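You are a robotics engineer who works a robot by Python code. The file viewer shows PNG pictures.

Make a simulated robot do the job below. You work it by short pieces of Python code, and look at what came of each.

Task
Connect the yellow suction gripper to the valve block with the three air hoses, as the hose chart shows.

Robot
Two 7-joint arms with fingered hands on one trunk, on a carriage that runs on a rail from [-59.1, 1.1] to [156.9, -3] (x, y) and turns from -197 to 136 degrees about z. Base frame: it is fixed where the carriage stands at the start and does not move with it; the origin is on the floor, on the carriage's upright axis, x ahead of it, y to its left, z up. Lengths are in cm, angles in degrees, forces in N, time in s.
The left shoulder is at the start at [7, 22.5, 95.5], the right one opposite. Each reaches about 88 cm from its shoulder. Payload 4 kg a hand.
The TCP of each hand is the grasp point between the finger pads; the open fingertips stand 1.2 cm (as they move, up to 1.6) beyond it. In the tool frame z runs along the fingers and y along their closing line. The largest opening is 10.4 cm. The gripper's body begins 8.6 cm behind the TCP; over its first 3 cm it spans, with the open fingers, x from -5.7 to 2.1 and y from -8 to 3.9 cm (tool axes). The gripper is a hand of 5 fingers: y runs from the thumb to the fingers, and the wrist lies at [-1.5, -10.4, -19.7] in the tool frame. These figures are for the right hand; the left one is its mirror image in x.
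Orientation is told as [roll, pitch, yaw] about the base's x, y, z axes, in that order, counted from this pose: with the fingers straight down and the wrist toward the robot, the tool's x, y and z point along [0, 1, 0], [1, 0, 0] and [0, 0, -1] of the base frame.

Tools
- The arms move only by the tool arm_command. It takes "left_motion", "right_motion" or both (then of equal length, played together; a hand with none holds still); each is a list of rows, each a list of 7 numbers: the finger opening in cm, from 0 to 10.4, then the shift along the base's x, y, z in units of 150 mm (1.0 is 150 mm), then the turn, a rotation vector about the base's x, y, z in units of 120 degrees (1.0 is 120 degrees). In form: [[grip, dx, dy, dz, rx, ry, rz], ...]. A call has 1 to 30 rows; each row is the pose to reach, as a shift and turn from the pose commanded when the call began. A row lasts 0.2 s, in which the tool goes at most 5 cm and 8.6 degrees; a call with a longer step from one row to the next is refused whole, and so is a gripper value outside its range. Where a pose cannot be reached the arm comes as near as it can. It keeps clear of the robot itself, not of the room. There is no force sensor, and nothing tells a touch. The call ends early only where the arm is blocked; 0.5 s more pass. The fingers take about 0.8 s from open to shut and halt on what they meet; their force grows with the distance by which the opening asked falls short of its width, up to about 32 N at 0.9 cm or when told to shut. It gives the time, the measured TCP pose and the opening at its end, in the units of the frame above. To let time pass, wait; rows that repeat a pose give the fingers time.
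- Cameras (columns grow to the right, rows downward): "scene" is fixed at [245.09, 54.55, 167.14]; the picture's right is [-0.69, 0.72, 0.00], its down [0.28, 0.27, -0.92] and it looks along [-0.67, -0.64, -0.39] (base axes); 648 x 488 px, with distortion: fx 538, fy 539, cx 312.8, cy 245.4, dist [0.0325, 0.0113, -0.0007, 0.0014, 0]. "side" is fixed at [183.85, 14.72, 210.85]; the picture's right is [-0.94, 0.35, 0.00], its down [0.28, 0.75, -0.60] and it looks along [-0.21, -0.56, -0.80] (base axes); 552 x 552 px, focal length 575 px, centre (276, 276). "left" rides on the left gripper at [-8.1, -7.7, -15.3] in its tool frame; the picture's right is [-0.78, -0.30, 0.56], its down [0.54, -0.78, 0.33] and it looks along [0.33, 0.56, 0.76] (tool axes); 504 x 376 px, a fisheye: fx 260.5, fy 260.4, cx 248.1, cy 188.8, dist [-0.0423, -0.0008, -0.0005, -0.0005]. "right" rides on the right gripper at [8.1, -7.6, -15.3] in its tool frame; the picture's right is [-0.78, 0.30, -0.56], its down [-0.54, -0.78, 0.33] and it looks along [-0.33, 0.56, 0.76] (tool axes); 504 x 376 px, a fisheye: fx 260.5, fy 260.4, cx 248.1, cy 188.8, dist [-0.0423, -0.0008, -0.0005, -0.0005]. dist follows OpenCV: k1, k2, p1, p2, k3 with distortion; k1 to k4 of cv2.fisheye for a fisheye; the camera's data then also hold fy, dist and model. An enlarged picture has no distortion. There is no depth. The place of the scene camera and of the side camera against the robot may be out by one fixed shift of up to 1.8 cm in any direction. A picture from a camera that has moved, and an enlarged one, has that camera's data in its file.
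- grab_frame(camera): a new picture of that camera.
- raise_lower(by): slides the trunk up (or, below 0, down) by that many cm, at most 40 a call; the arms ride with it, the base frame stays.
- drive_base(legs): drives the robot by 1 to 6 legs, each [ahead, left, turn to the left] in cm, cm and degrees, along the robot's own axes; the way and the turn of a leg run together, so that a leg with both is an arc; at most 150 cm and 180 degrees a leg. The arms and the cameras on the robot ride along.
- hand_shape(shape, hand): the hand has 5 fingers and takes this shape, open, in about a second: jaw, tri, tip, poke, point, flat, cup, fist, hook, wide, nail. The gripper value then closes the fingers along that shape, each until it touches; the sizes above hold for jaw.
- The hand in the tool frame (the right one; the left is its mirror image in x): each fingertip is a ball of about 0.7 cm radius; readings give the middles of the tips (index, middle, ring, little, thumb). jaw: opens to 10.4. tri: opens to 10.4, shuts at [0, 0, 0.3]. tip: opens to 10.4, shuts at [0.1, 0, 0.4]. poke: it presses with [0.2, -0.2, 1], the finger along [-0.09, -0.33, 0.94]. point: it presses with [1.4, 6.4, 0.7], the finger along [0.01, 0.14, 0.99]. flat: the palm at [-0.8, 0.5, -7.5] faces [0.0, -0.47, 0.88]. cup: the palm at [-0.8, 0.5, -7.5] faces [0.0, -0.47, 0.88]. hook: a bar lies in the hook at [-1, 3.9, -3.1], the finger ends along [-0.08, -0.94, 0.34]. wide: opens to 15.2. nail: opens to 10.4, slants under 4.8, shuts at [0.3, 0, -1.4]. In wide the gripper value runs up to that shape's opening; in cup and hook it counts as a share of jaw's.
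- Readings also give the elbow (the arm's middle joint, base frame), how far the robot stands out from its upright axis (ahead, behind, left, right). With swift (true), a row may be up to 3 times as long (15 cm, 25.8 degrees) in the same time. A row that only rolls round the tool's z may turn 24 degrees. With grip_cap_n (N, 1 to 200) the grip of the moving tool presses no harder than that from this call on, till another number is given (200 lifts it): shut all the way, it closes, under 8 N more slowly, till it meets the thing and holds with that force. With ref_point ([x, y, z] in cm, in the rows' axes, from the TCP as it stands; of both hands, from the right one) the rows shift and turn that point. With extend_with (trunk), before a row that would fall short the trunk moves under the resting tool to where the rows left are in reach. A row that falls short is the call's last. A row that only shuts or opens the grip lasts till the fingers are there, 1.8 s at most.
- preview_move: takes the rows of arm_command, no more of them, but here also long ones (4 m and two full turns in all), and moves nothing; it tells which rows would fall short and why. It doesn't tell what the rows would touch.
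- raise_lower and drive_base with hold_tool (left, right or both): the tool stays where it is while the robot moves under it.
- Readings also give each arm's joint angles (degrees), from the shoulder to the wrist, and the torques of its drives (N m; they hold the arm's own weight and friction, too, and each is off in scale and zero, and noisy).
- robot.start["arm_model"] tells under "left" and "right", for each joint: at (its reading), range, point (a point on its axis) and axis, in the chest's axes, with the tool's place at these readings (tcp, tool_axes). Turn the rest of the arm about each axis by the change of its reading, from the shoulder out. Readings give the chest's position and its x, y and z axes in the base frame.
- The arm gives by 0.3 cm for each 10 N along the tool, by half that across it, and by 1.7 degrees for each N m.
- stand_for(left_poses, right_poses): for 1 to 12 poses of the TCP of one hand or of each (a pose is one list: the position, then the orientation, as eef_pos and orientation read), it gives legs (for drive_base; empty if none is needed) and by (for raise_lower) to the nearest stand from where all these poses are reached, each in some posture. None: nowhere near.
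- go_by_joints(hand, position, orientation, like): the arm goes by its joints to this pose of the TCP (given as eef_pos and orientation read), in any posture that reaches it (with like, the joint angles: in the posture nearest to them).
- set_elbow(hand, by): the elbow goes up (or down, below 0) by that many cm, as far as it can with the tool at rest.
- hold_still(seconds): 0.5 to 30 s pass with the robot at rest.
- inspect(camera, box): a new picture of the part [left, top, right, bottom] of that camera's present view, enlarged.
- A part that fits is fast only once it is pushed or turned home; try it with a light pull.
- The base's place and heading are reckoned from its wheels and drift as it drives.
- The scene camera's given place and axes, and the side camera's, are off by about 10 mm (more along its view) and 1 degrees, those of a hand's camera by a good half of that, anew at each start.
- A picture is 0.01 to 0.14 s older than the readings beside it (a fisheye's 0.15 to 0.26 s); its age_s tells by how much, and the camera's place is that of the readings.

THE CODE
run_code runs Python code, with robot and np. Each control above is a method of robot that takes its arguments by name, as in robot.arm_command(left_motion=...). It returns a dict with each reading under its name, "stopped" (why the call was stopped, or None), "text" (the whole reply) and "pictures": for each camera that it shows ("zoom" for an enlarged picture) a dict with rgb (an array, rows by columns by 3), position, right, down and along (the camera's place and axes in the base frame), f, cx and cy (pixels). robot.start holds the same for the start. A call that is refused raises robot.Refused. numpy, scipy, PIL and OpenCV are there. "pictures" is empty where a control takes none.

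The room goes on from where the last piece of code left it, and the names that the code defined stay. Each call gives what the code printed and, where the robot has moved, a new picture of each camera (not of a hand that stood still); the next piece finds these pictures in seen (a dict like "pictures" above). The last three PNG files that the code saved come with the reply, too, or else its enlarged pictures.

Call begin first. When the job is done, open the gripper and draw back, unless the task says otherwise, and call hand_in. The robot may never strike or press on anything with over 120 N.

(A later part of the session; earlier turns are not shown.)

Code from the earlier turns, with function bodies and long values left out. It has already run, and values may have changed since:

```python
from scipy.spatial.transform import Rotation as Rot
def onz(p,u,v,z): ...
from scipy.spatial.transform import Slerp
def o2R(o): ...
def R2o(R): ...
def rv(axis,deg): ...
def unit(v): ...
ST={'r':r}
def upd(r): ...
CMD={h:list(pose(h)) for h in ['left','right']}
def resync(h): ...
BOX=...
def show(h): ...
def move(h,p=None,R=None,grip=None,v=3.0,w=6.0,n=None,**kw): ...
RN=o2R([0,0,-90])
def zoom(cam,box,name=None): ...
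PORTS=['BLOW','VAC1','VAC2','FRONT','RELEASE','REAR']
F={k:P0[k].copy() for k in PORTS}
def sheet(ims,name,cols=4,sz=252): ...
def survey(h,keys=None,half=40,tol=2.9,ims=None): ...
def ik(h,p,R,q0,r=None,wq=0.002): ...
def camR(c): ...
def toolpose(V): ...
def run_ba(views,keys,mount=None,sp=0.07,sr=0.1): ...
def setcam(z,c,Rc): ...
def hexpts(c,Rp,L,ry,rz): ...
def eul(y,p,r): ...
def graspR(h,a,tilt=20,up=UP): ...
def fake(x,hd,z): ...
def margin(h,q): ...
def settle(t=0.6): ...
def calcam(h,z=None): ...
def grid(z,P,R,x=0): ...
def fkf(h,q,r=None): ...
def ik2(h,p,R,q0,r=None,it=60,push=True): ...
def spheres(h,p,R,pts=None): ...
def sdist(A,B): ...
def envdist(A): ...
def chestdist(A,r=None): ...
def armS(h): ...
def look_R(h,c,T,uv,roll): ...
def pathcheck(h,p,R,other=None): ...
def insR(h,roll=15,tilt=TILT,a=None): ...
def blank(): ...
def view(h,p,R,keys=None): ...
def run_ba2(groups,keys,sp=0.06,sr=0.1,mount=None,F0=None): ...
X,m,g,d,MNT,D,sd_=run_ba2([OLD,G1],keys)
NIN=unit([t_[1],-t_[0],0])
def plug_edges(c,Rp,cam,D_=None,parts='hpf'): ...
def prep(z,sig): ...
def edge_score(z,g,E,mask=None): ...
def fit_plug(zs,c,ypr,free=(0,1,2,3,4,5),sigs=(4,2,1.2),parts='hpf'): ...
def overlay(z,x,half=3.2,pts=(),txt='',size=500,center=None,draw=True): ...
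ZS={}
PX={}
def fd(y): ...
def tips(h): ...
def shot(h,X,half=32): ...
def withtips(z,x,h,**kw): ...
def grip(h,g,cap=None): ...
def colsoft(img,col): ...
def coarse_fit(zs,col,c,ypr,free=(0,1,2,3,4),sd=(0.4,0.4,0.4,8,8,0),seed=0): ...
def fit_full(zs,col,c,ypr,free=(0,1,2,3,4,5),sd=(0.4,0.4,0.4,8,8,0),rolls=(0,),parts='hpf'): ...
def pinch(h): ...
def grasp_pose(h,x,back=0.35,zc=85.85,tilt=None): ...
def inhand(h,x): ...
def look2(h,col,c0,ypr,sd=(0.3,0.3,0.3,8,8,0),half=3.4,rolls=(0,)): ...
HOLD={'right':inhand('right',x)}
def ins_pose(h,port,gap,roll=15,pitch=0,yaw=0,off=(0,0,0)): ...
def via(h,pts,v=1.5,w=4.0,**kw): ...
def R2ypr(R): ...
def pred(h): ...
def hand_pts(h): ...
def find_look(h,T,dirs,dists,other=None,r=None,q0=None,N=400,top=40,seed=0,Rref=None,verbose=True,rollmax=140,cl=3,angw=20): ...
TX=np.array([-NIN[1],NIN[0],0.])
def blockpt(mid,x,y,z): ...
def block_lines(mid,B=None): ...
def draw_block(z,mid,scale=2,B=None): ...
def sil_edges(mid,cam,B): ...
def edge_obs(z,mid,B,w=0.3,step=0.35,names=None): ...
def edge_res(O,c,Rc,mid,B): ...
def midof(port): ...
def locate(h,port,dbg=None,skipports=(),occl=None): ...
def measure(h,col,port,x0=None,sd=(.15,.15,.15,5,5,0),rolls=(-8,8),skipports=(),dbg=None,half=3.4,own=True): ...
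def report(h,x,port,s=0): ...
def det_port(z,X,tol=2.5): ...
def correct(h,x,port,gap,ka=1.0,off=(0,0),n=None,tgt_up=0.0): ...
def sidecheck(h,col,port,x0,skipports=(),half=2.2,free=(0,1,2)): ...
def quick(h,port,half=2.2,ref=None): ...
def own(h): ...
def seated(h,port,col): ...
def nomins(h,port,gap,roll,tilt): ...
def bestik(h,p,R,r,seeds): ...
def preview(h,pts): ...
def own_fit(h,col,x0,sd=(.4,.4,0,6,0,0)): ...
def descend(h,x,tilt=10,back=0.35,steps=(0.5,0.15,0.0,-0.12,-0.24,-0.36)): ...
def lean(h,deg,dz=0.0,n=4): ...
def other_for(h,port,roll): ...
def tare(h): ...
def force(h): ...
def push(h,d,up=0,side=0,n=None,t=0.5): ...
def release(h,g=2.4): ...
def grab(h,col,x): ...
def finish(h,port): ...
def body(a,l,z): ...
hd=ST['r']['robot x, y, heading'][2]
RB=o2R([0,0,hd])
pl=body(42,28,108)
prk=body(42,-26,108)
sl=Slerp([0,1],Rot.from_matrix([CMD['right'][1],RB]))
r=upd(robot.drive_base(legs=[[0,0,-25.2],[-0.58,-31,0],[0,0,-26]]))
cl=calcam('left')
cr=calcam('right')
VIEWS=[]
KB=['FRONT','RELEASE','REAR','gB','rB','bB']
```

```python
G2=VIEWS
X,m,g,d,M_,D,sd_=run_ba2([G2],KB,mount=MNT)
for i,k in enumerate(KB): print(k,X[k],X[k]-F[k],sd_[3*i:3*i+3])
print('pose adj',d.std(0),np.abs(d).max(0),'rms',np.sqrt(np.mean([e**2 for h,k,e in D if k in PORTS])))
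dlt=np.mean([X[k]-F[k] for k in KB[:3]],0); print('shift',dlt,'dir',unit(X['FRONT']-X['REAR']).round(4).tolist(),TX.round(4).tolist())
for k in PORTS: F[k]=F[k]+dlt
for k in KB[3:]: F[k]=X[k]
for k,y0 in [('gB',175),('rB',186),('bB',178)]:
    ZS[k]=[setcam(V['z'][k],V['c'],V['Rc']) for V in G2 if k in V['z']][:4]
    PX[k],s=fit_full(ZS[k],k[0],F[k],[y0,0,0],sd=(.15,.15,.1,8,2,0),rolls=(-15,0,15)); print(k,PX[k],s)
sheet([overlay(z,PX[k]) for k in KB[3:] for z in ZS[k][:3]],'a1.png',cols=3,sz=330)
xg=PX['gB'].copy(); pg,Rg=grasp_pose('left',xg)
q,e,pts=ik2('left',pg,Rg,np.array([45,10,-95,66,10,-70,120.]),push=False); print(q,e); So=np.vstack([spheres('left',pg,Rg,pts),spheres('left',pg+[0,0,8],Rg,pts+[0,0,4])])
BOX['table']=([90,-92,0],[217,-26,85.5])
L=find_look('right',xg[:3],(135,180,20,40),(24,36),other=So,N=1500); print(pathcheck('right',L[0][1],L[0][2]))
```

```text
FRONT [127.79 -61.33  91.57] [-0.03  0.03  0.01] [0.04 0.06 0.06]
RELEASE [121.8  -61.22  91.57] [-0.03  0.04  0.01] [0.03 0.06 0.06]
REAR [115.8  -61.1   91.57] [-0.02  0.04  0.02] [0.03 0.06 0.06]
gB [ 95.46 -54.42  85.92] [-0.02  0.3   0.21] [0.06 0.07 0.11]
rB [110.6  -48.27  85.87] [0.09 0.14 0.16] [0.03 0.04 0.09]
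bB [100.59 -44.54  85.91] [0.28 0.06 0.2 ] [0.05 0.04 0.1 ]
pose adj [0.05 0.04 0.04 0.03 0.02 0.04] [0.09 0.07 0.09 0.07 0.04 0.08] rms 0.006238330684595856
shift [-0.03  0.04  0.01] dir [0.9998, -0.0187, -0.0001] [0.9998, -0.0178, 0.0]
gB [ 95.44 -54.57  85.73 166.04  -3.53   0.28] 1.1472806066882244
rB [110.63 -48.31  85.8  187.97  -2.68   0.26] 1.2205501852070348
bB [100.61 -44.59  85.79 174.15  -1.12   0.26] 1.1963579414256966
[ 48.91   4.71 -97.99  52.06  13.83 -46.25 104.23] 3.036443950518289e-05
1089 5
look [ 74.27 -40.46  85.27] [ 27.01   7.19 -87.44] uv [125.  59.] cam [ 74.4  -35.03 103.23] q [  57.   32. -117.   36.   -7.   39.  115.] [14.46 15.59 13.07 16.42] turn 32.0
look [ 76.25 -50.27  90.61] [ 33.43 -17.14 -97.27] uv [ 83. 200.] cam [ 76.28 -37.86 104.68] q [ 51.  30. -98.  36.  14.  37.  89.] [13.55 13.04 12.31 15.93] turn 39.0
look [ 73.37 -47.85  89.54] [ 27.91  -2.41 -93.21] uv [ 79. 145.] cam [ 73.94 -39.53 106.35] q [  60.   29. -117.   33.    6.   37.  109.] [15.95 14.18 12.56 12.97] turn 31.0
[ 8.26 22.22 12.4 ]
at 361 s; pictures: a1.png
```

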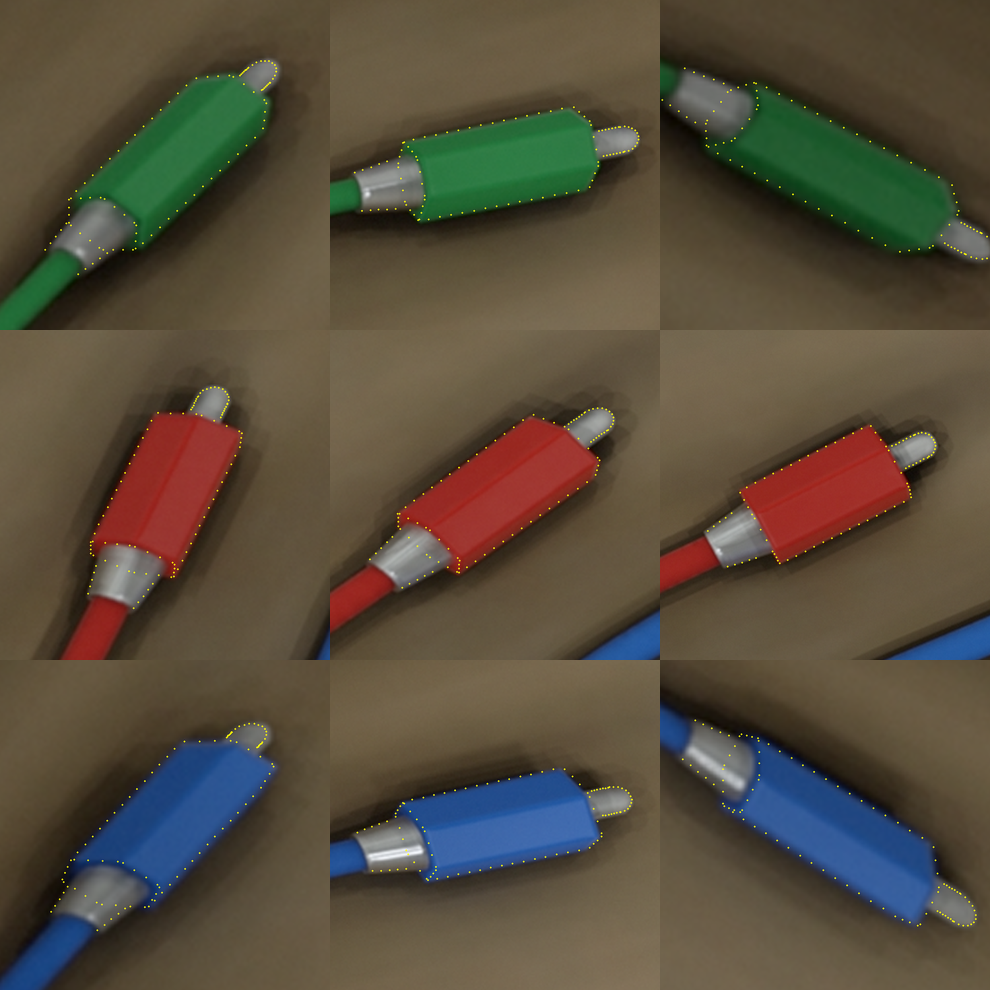

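```python
move('right',L[1][1]+[0,1,1],L[1][2])
print(pathcheck('left',pg+[0,0,10],Rg))
via('left',[(np.array([112,-47,98.]),graspR('left',[-1,0,0],10)),(pg+[0,0,9],Rg),(pg+[0,0,3],Rg)],v=3,w=7,grip=2.6); settle()
xg,z=own_fit('left','g',xg); overlay(z,xg).save('a1.png')
descend('left',xg)
```

```text
right pos [ 76.09 -49.2   91.44] ori [33.4, -17.0, -97.0] gap 2.49 | d [-0.16  0.07 -0.17] [0.14 0.01 0.27] q [52.6, 34.0, -101.0, 42.3, 17.7, 34.7, 87.1] elb [73.61, -11.6, 125.61]
[ 3.35 14.01  4.94]
left pos [ 95.74 -54.68  87.46] ori [-10.0, 0.0, -104.0] gap 2.63 | d [-0.04  0.01  0.09] [-0.   -0.   -0.04] q [47.5, 8.2, -89.7, 60.4, 12.1, -52.4, 98.1] elb [131.4, -42.37, 120.93]
own fit [ 95.48 -54.63  85.71 167.75   0.    -3.12] 1.06
0.5 d [-0.01  0.02  0.04] tips z [86.33 86.44] F [0. 0. 0.]
0.15 d [ 0.05 -0.02  0.04] tips z [85.98 86.09] F [-0.24 -0.03 -0.01]
0.0 d [-0.08  0.04  0.08] tips z [85.87 85.98] F [1.11 1.34 2.53]
at 372 s; pictures: scene, right, left, side, a1.png
```

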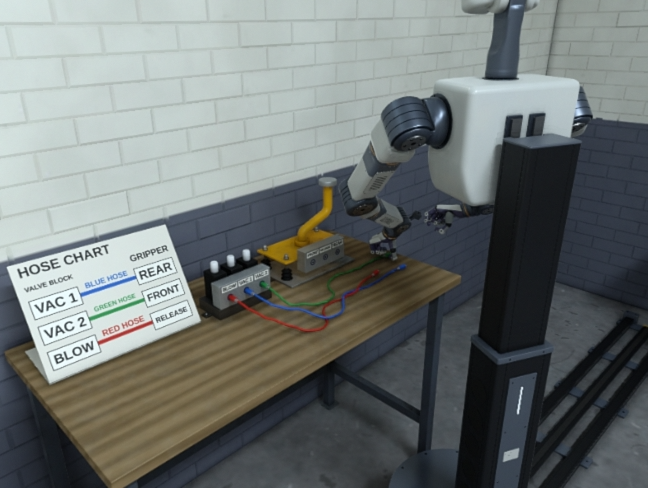

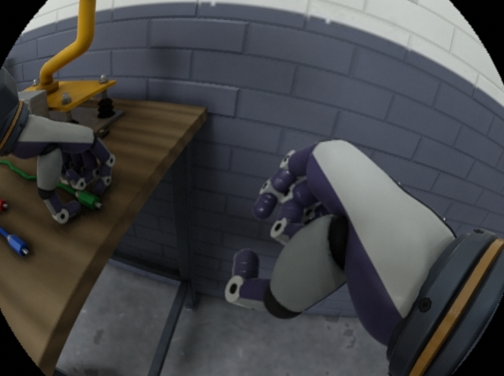

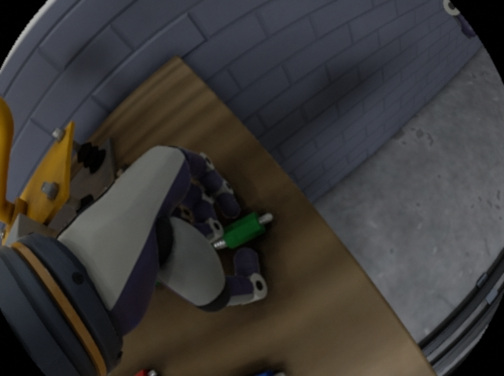

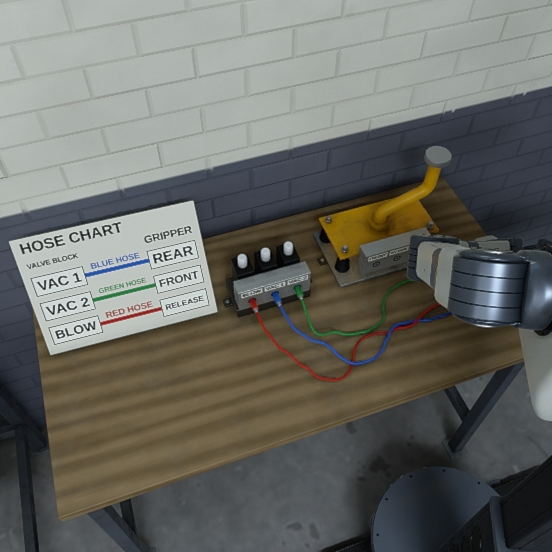

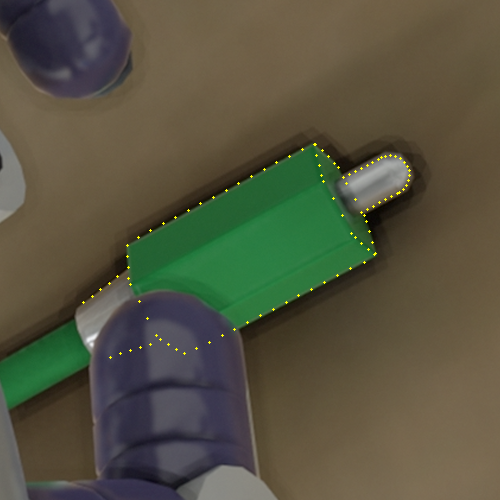

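```python
tare('left'); move('left',CMD['left'][0]+[0,0,-0.1],None,n=1,check=False,quiet=True); settle(); print(force('left'),np.array(tips('left'))[:,2])
ims0=[withtips(z,xg,'left') for z in (shot('right',xg[:3]),shot('left',xg[:3],40))]
x,zs,ims=grab('left','g',xg); sheet(ims0+ims,'a1.png',cols=2,sz=520)
HOLD['left']=inhand('left',x)
```

```text
[ 0.37 -0.06 -0.81] [85.83 85.94]
grip 1.43 [-0.38, 1.35, -1.3] [-0.15, -1.59, -1.5] None
grip 0.9 [-0.25, 0.99, -1.44] [-0.09, -1.31, -1.5] None
left pos [ 95.5  -54.7   86.28] ori [-18.8, 0.0, -102.4] gap 0.78 | d [-0.09  0.01 -0.  ] [-0.04 -0.2  -0.15] q [44.4, 10.4, -87.6, 60.0, 6.6, -43.8, 105.6] elb [133.34, -41.49, 119.73]
[[-0.25, 0.99, -1.44], [0.92, -0.23, -5.86], [2.52, -0.44, -6.53], [3.73, -0.64, -6.97], [-0.25, -1.27, -1.5]] 0.78
plug [ 95.4  -54.56  87.69 167.42  -6.28  11.06] 0.85 in tool [-0.55 -0.13 -1.3 ] axis [-0.98 -0.    0.22]
at 379 s; pictures: scene, left, side, a1.png
```

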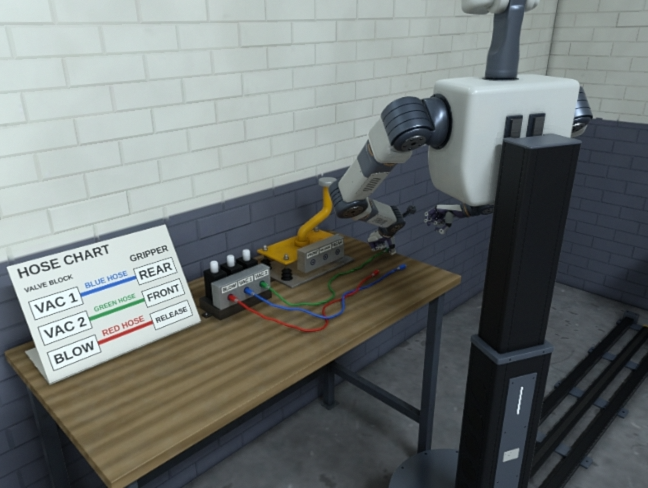

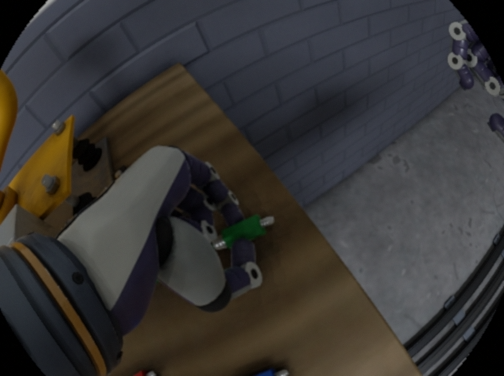

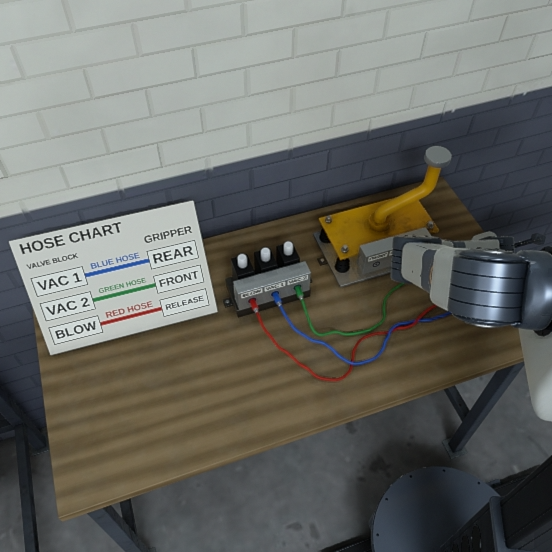

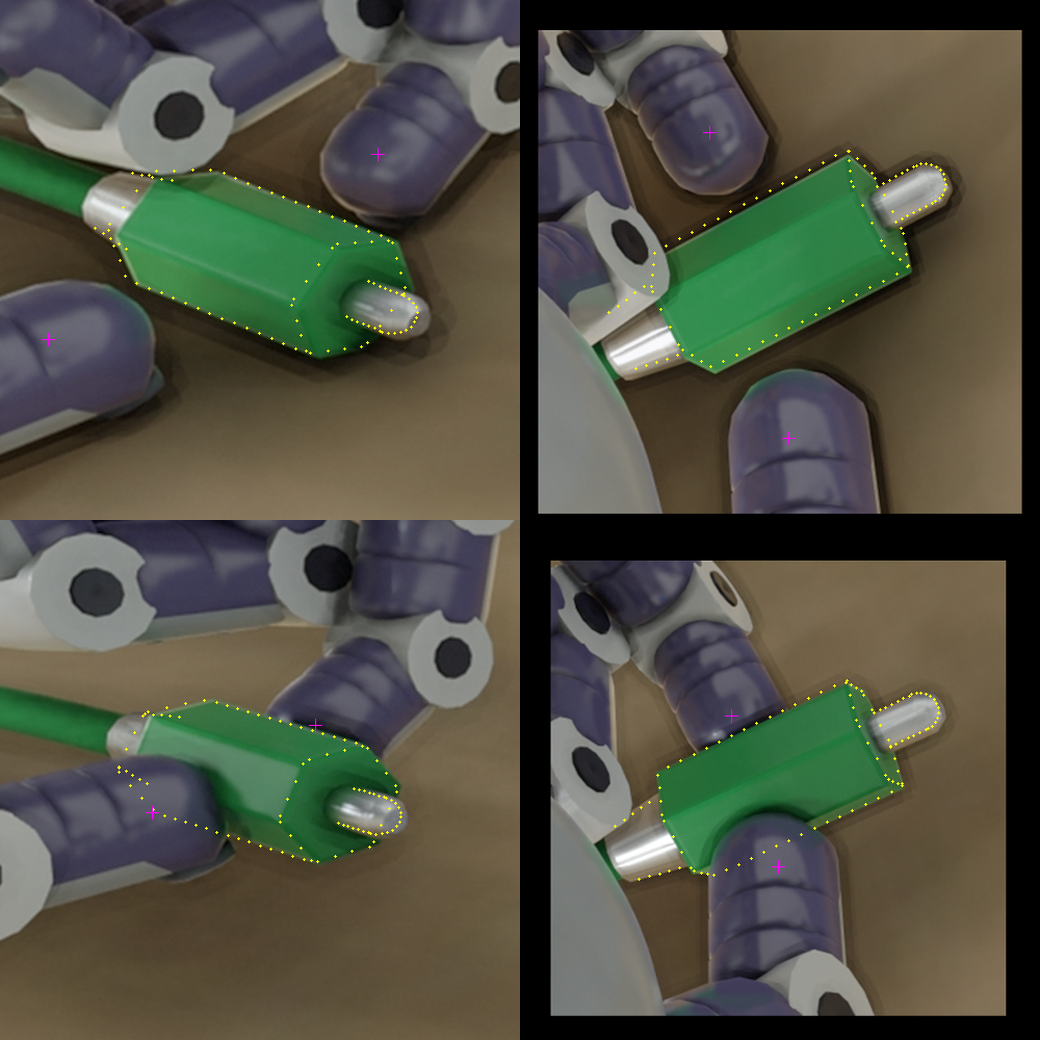

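```python
BOX['garm']=([104,-76,95],[125,-69.5,115]); BOX['gblock']=([112,-66,85],[132,-60.8,96.5])
p,R=ins_pose('left','FRONT',4,10); sl=Slerp([0,1],Rot.from_matrix([CMD['left'][1],R]))
path=[(CMD['left'][0]+[1,1,4],None),(np.array([108,-48,95.]),sl(0.45).as_matrix()),(np.array([120,-48,94.]),sl(0.8).as_matrix()),(p+[-1,3,1],sl(0.97).as_matrix()),(p,R)]
print(preview('left',path+[ins_pose('left','FRONT',-2.2,10)]))
via('left',path[:3],check=False); r=settle(); print(r['left_fingertips'])
```

```text
every row is in reach
left pos [119.88 -48.1   94.07] ori [-15.1, 9.4, -21.3] gap 0.77 | d [-0.12 -0.1   0.07] [0.09 0.15 0.14] q [23.0, 28.4, -62.5, 104.5, 9.3, -110.2, 157.7] elb [147.22, -36.51, 115.79]
[[-0.25, 0.99, -1.44], [0.92, -0.23, -5.86], [2.52, -0.44, -6.53], [3.73, -0.64, -6.97], [-0.25, -1.27, -1.5]]
at 385 s; pictures: scene, left, side
```

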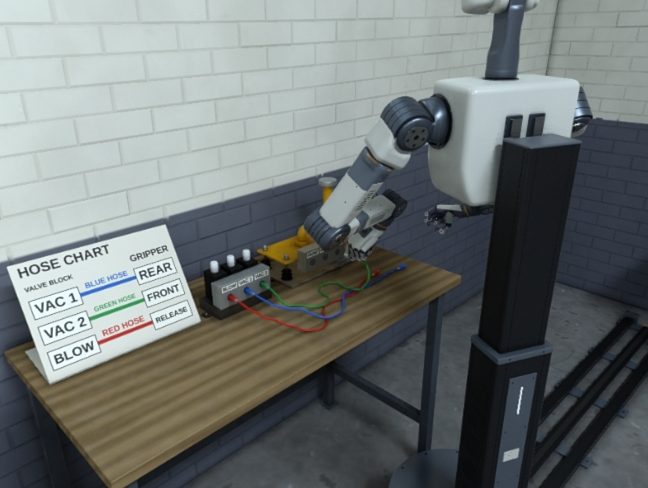

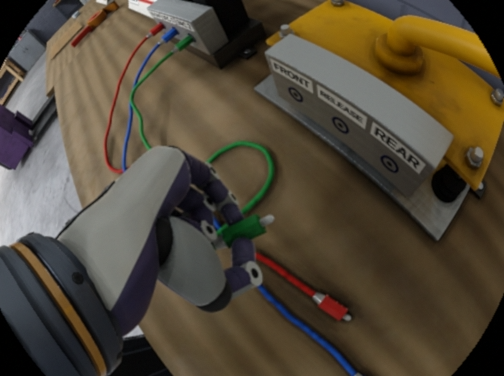

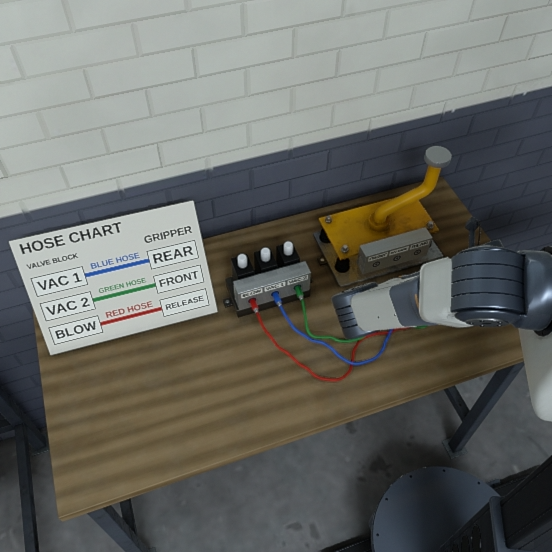

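```python
via('left',path[3:],check=False); r=settle(); print(r['left_fingertips'])
L=find_look('right',F['FRONT']-NIN*0.5,(164,169,22,40),(24,38),other=other_for('left','FRONT',10),N=3000,top=80)
for l in L[:3]: print(pathcheck('right',l[1],l[2]))
```

```text
left pos [127.64 -54.77  90.17] ori [-12.6, 10.2, -0.9] gap 0.77 | d [-0.15 -0.01 -0.02] [-0.09  0.2   0.06] q [20.7, 31.9, -50.6, 91.8, 16.3, -103.8, 161.9] elb [149.67, -36.45, 116.48]
[[-0.36, 0.99, -1.35], [0.92, -0.23, -5.86], [2.52, -0.44, -6.53], [3.73, -0.64, -6.97], [-0.26, -1.27, -1.64]]
249 9
look [107.07 -48.85  98.32] [  36.64   50.09 -135.59] uv [ 89. 211.] cam [ 99.52 -52.75 115.05] q [  74.   19. -117.   82.   90.  -29.  106.] [ 7.49  8.34 11.42 29.91] turn 77.0
look [108.35 -49.65  96.47] [  18.74   49.12 -163.77] uv [ 78. 266.] cam [101.66 -54.55 113.3 ] q [  68.   15. -107.   80.   73.  -47.  132.] [ 8.07  7.61 10.06 37.8 ] turn 89.0
look [111.35 -51.8   94.11] [  32.39   53.12 -146.4 ] uv [ 96. 245.] cam [103.09 -55.81 110.46] q [  69.    8. -117.   69.   90.  -29.  114.] [ 5.07  7.66  8.79 29.9 ] turn 84.0
[7.49 8.34 8.07]
[ 7.03  7.61 10.04]
[4.88 7.66 8.49]
at 388 s; pictures: scene, left, side
```

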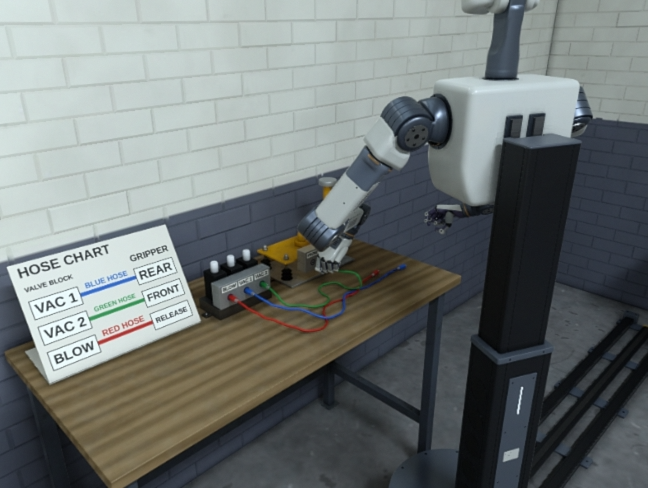

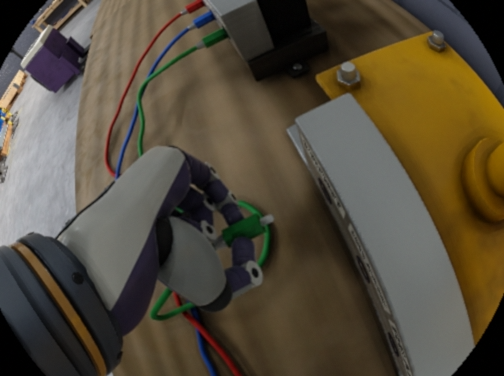

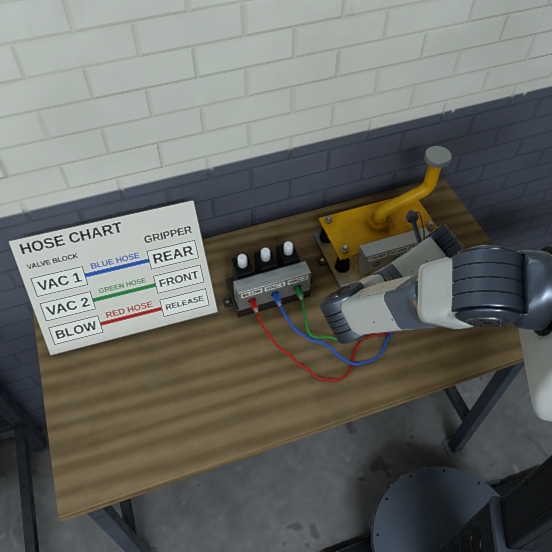

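```python
move('right',CMD['right'][0]+[3,3,6],None); move('right',L[1][1]+[-1,0.5,0.5],L[1][2]); settle()
dbg=[]; x,zs,ims=measure('left','g','FRONT',sd=(.3,.3,.3,10,10,0),rolls=(-15,0,15),dbg=dbg); sheet(ims,'a1.png',cols=2,sz=600); sheet(dbg,'a2.png',cols=5,sz=260)
```

```text
right pos [ 79.18 -46.2   97.53] ori [33.6, -17.3, -97.3] gap 2.49 | d [-0.07  0.07 -0.08] [-0.18 -0.15  0.03] q [55.5, 48.5, -98.5, 71.7, 18.0, 19.7, 84.1] elb [69.2, -5.62, 129.86]
right pos [107.44 -49.26  96.87] ori [18.7, 49.4, -164.1] gap 2.49 | d [ 0.09 -0.11 -0.1 ] [ 0.1  -0.26 -0.3 ] q [62.1, 18.1, -98.4, 82.0, 67.6, -52.5, 129.7] elb [78.91, -20.58, 128.04]
 loc right [ 0.02 -0.04  0.05  0.02 -0.08 -0.  ] {'bt': (145, -0.0), 'fl': (72, 0.0), 'tl': (26, -0.001)} []
 loc left [ 0.1   0.09 -0.01  0.09 -0.02  0.2 ] {'bt': (50, 0.001), 'fl': (20, -0.004), 'fr': (17, -0.004), 'tl': (10, -0.002), 'tr': (10, 0.0)} []
tip rel port: side -0.13 up -0.05 gap 3.98 | axis side -0.5 up -1.4 | roll 11 score 0.81 in tool [-0.59 -0.1  -1.29] [-0.97 -0.    0.24]
at 396 s; pictures: scene, right, side, a1.png, a2.png
```

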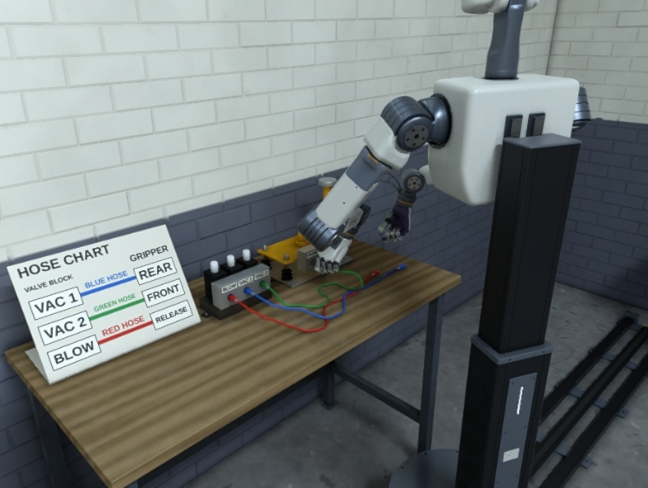

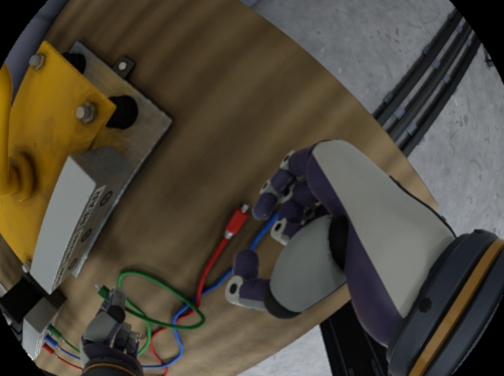

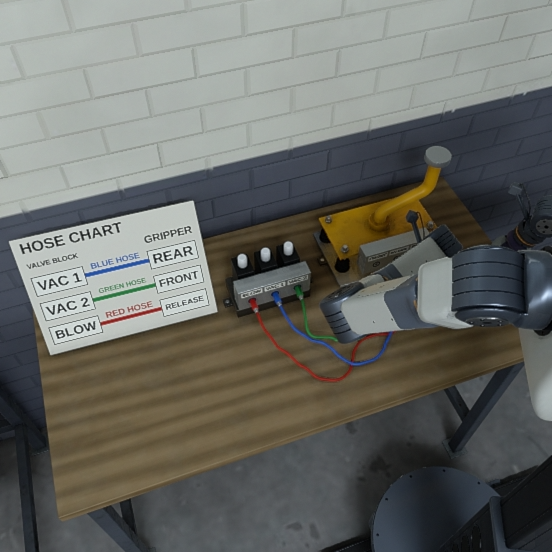

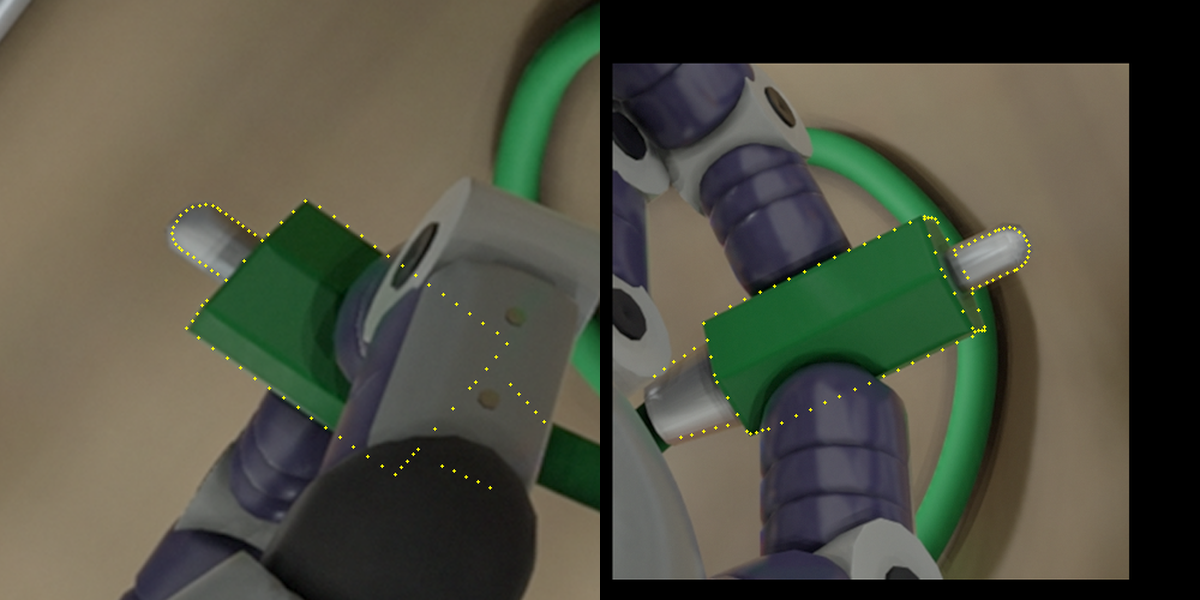

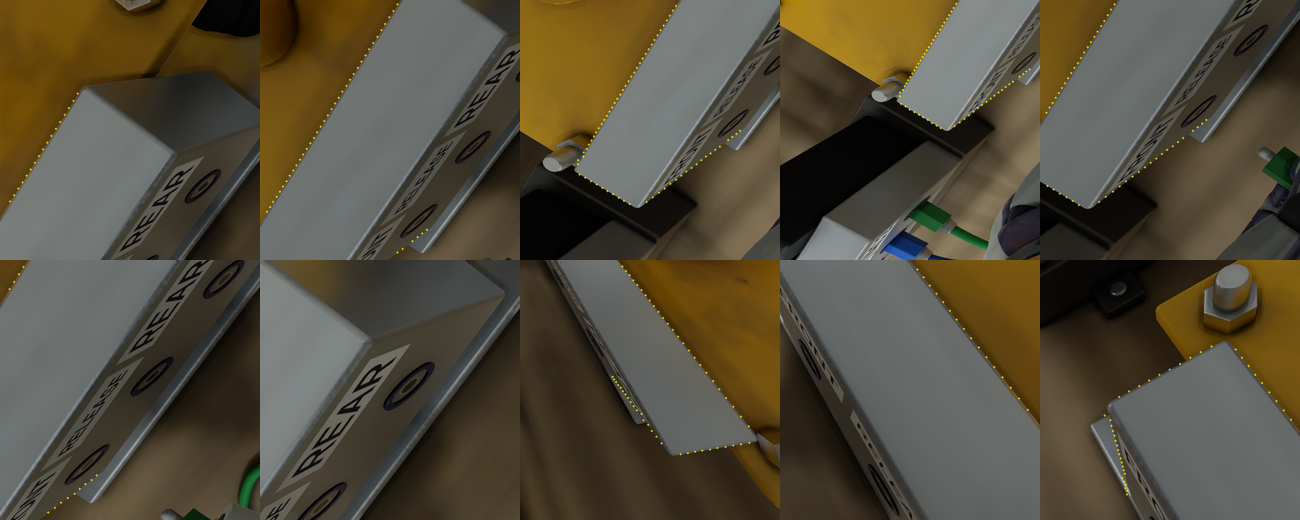

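```python
x0=correct('left',x,'FRONT',1.2)
x,zs,ims=measure('left','g','FRONT',x0)
x0=correct('left',x,'FRONT',0.2,ka=0.5)
x,zs,ims2=sidecheck('left','g','FRONT',x0); sheet(ims+ims2,'a1.png',cols=3,sz=480); ZH=zs[0]; tare('left')
```

```text
left pos [127.8  -57.47  90.26] ori [-13.9, 10.0, -0.6] gap 0.76 | d [-0.05  0.11  0.08] [-0.02 -0.    0.12] q [22.9, 31.3, -49.9, 87.7, 15.8, -101.7, 160.3] elb [149.14, -37.12, 116.63]
 loc right [-0.01 -0.02  0.08  0.03 -0.1  -0.02] {'bt': (145, -0.001), 'fl': (63, 0.002), 'tl': (26, -0.001)} [('REAR', 0.004)]
 loc left [ 0.05  0.1   0.01  0.07 -0.02  0.11] {'bt': (44, 0.001), 'ft': (60, 0.001), 'tl': (10, -0.001)} []
tip rel port: side 0.12 up 0.11 gap 1.19 | axis side 0.8 up 0.8 | roll 11 score 0.81 in tool [-0.68 -0.12 -1.23] [-0.97  0.    0.23]
left pos [127.72 -58.65  90.19] ori [-13.2, 10.0, -0.9] gap 0.76 | d [-0.01 -0.09  0.1 ] [ 0.28 -0.01  0.08] q [24.8, 31.3, -50.7, 85.3, 17.4, -100.7, 159.1] elb [148.39, -37.68, 117.26]
 loc right [-0.01 -0.01  0.08  0.03 -0.1   0.01] {'bt': (123, -0.001), 'fl': (39, -0.001), 'tl': (20, -0.001)} [('REAR', 0.004)]
 loc left [ 0.05  0.04  0.01  0.03 -0.04  0.16] {'bt': (44, 0.0), 'ft': (57, -0.002), 'tl': (10, 0.0)} []
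tip rel port: side 0.06 up -0.04 gap 0.13 | axis side 2.0 up -1.0 | roll 9 score 0.76 in tool [-0.57 -0.1  -1.26] [-0.97  0.04  0.24]
at 400 s; pictures: scene, left, side, a1.png
```

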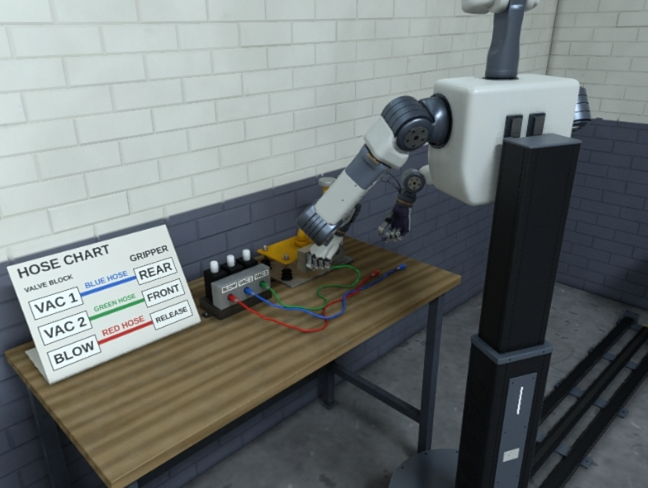

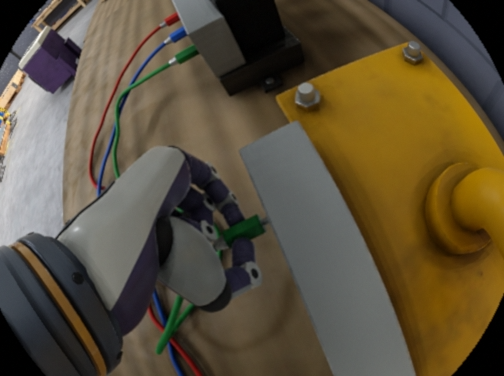

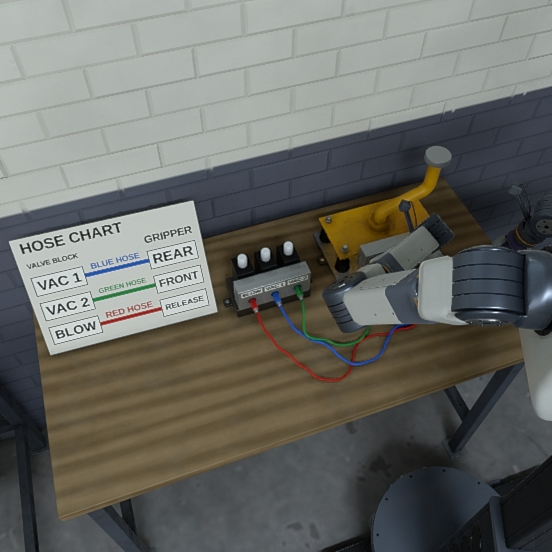

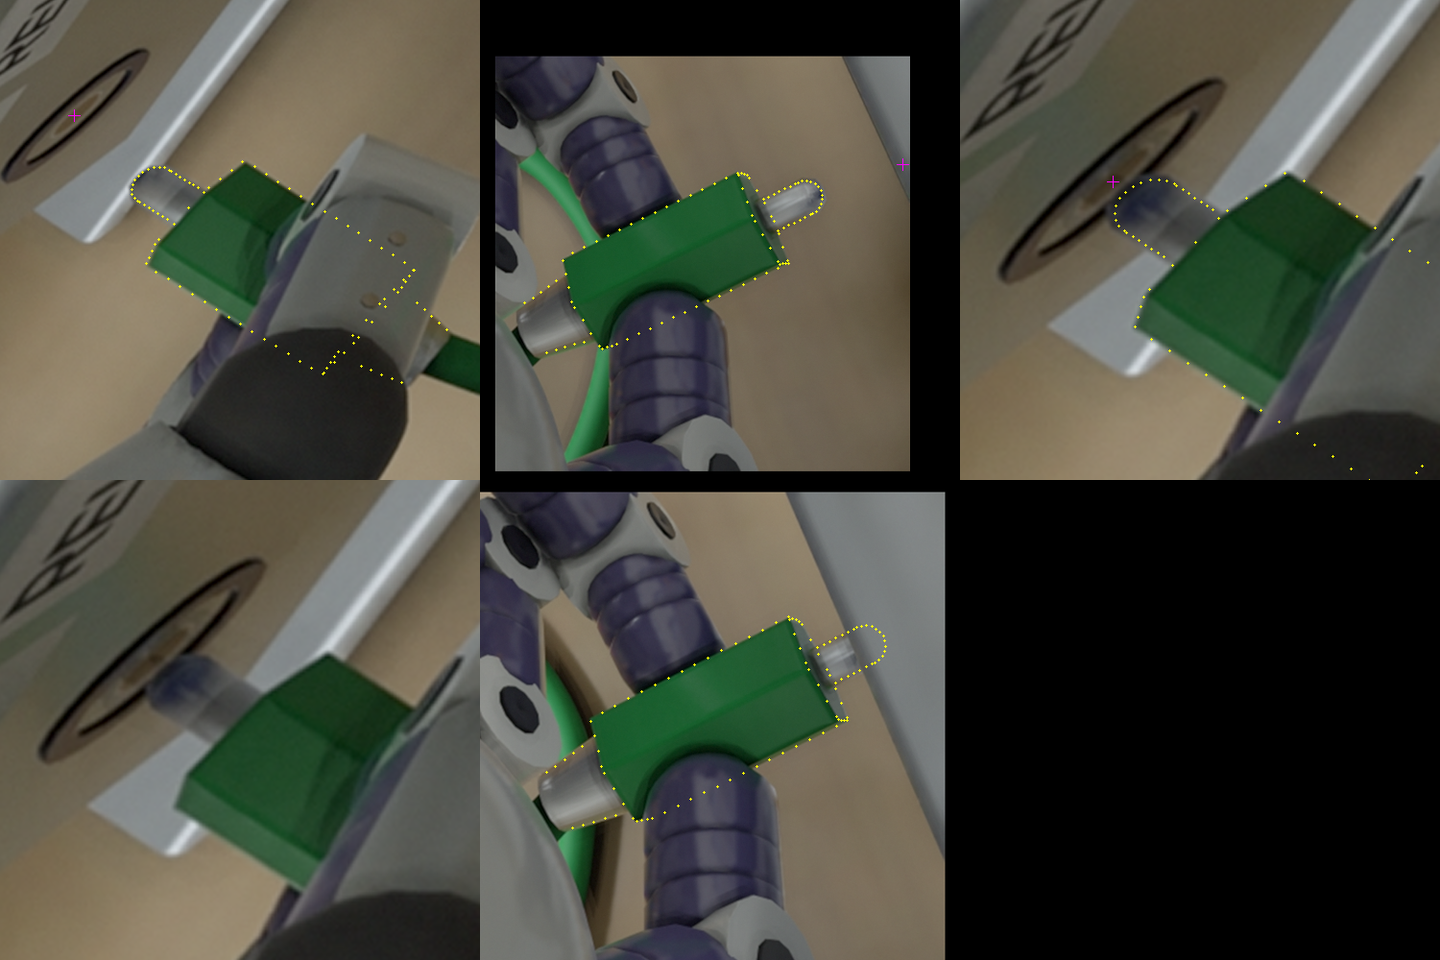

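```python
ims=[]
push('left',0.5,up=0.02,side=-0.04); ims+=[quick('left','FRONT',ref=ZH),own('left')]
grip('left',0,20)
push('left',0.4); ims+=[quick('left','FRONT',ref=ZH),own('left')]
sheet(ims[0::2]+ims[1::2],'a1.png',cols=2,sz=480)
```

```text
push 0.5 d [-0.13  0.35  0.08] F(in,side,up) [ 3.3 -0.8  0.5] [-0.4, 1.08, -1.39] [-0.31, -1.26, -1.43] 0.76
grip 0.75 [-0.3, 1.02, -1.35] [-0.32, -1.29, -1.61] None
push 0.4 d [-0.04  0.35  0.1 ] F(in,side,up) [ 7.2 -0.7  0.6] [-0.41, 1.02, -1.37] [-0.32, -1.29, -1.61] 0.68
at 403 s; pictures: scene, left, side, a1.png
```

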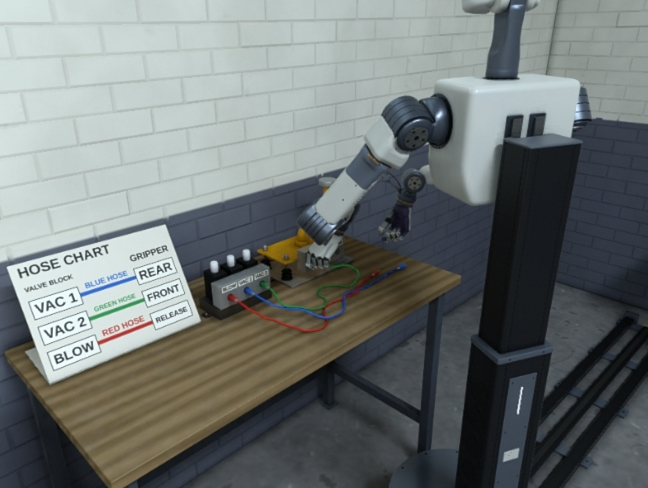

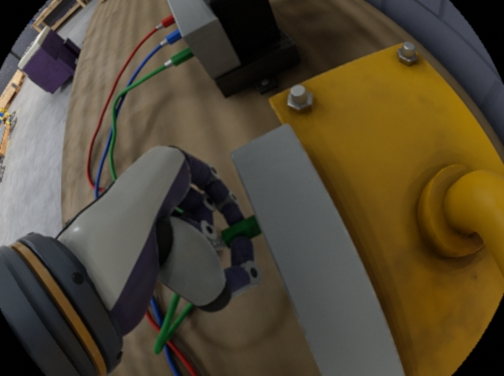

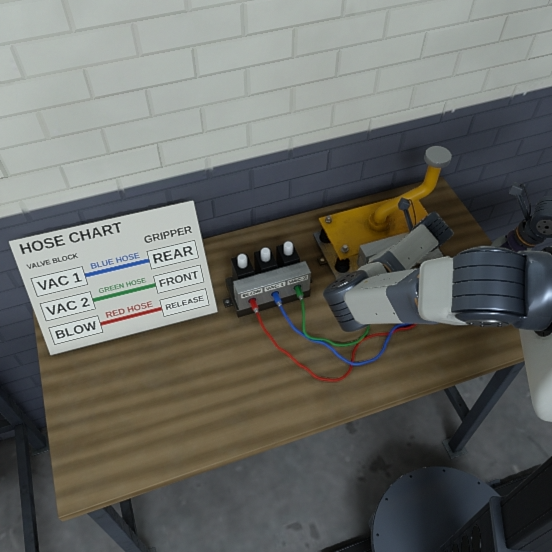

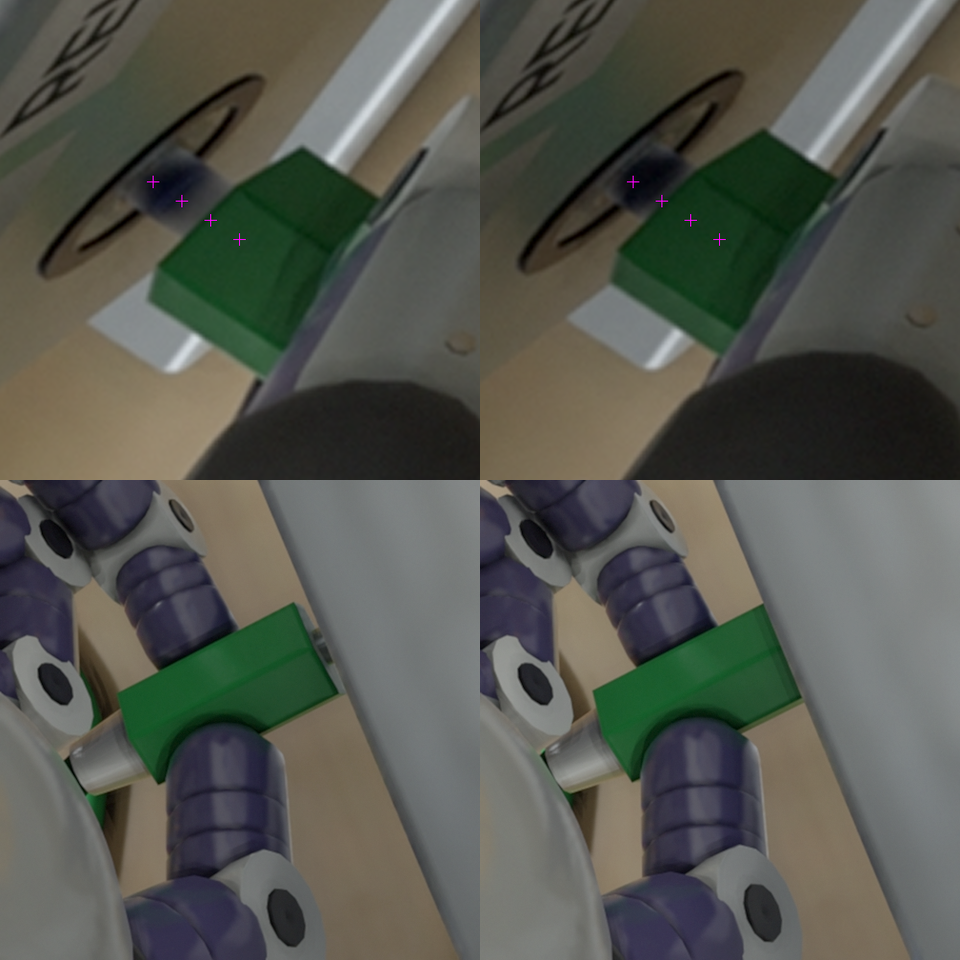

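```python
ims=[]
for i in range(3):
    f=push('left',0.3); ims+=[quick('left','FRONT',ref=ZH)]
    if f[0]>22: break
sheet(ims,'a1.png',cols=3,sz=480)
```

```text
push 0.3 d [-0.03  0.48  0.15] F(in,side,up) [10.8 -0.3  0.6] [-0.32, 1.02, -1.32] [-0.22, -1.27, -1.58] 0.67
push 0.3 d [-0.09  0.69  0.12] F(in,side,up) [13.9 -0.5  0.9] [-0.32, 1.02, -1.32] [-0.22, -1.27, -1.58] 0.67
push 0.3 d [0.03 0.59 0.06] F(in,side,up) [11.5 -0.3  0.8] [-0.32, 1.02, -1.32] [-0.22, -1.27, -1.58] 0.67
at 407 s; pictures: scene, left, side, a1.png
```

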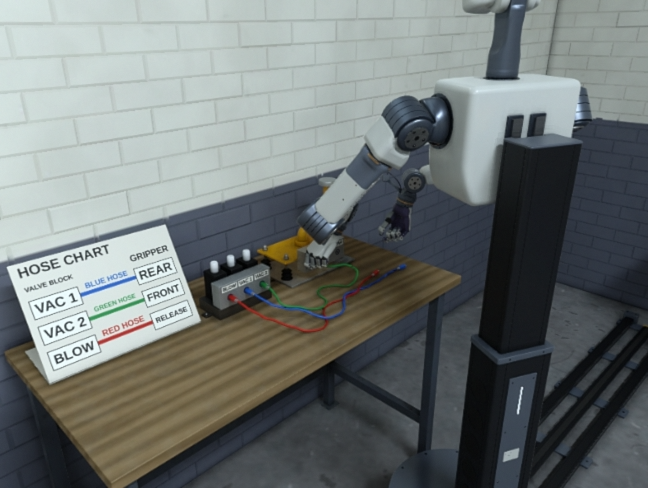

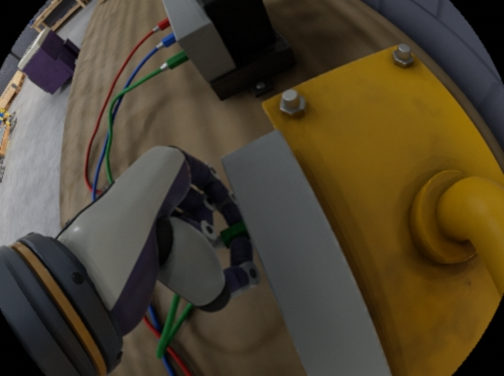

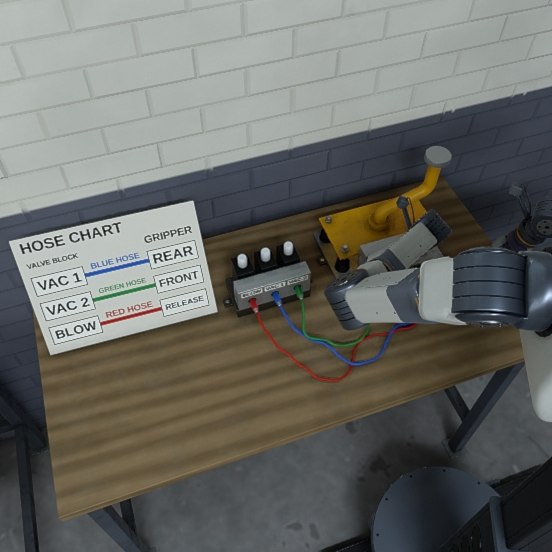

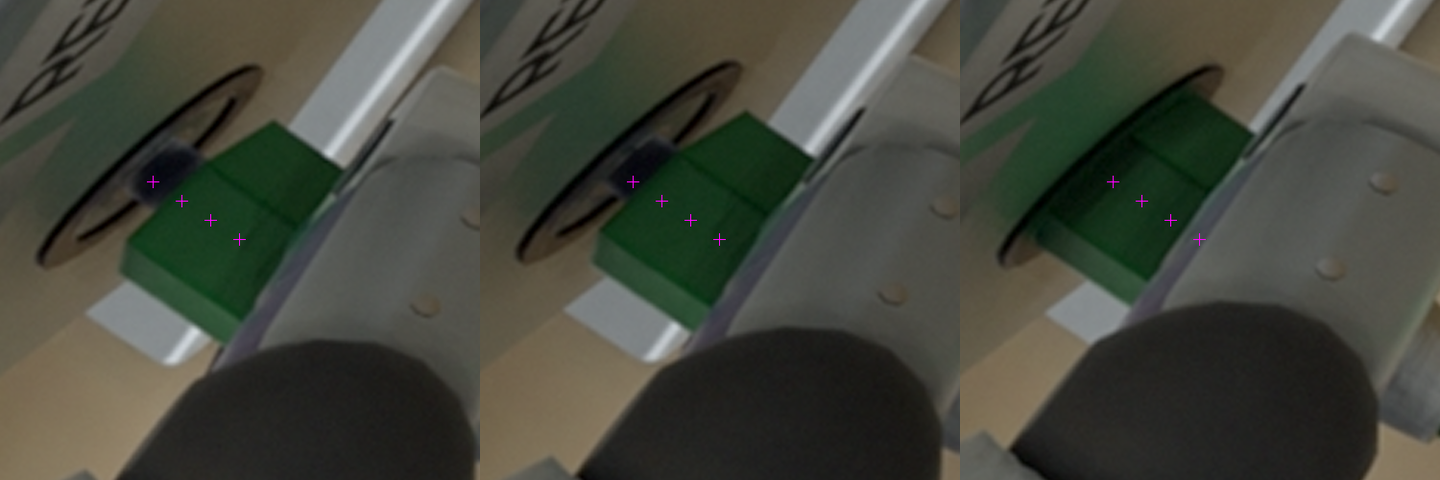

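```python
ims,held=finish('left','FRONT'); print(held)
if held: release('left'); ims.append(quick('left','FRONT',half=5))
sheet(ims,'a1.png',cols=3,sz=480)
zoom('scene',[270,230,430,350],'a2.png'); zoom('right',[60,170,290,376],'a3.png')
```

```text
push 0.2 d [0.03 0.63 0.07] F(in,side,up) [14.6 -0.1  1.2] [-0.32, 1.02, -1.32] [-0.22, -1.27, -1.58] 0.67
push -0.9764138365871848 d [-0.   -0.15  0.06] F(in,side,up) [-3.  -0.6 -0.3] [-0.32, 1.02, -1.32] [-0.4, -1.38, -1.49] 0.65
push -0.1356903738191949 d [ 0.03 -0.04 -0.03] F(in,side,up) [-3.3 -1.  -0.6] [-0.48, 0.99, -1.25] [-0.44, -1.25, -1.49] 0.63
push 0.21785725205937825 d [ 0.02  0.15 -0.02] F(in,side,up) [ 1.4 -1.7  1.3] [-0.48, 0.99, -1.25] [-0.44, -1.25, -1.49] 0.63
True
grip 2.44 [-0.26, 1.86, -1.41] [-0.21, -1.97, -1.47] None
F after opening [ 0.1 -0.4 -0.3]
left pos [128.78 -55.58  95.99] ori [-13.3, 10.0, -1.0] gap 2.45 | d [-0.    0.1  -0.02] [ 0.18 -0.01 -0.  ] q [22.6, 36.3, -48.2, 101.0, 19.8, -111.2, 161.3] elb [151.62, -37.58, 117.93]
at 417 s; pictures: scene, left, side, a1.png, a2.png, a3.png
```

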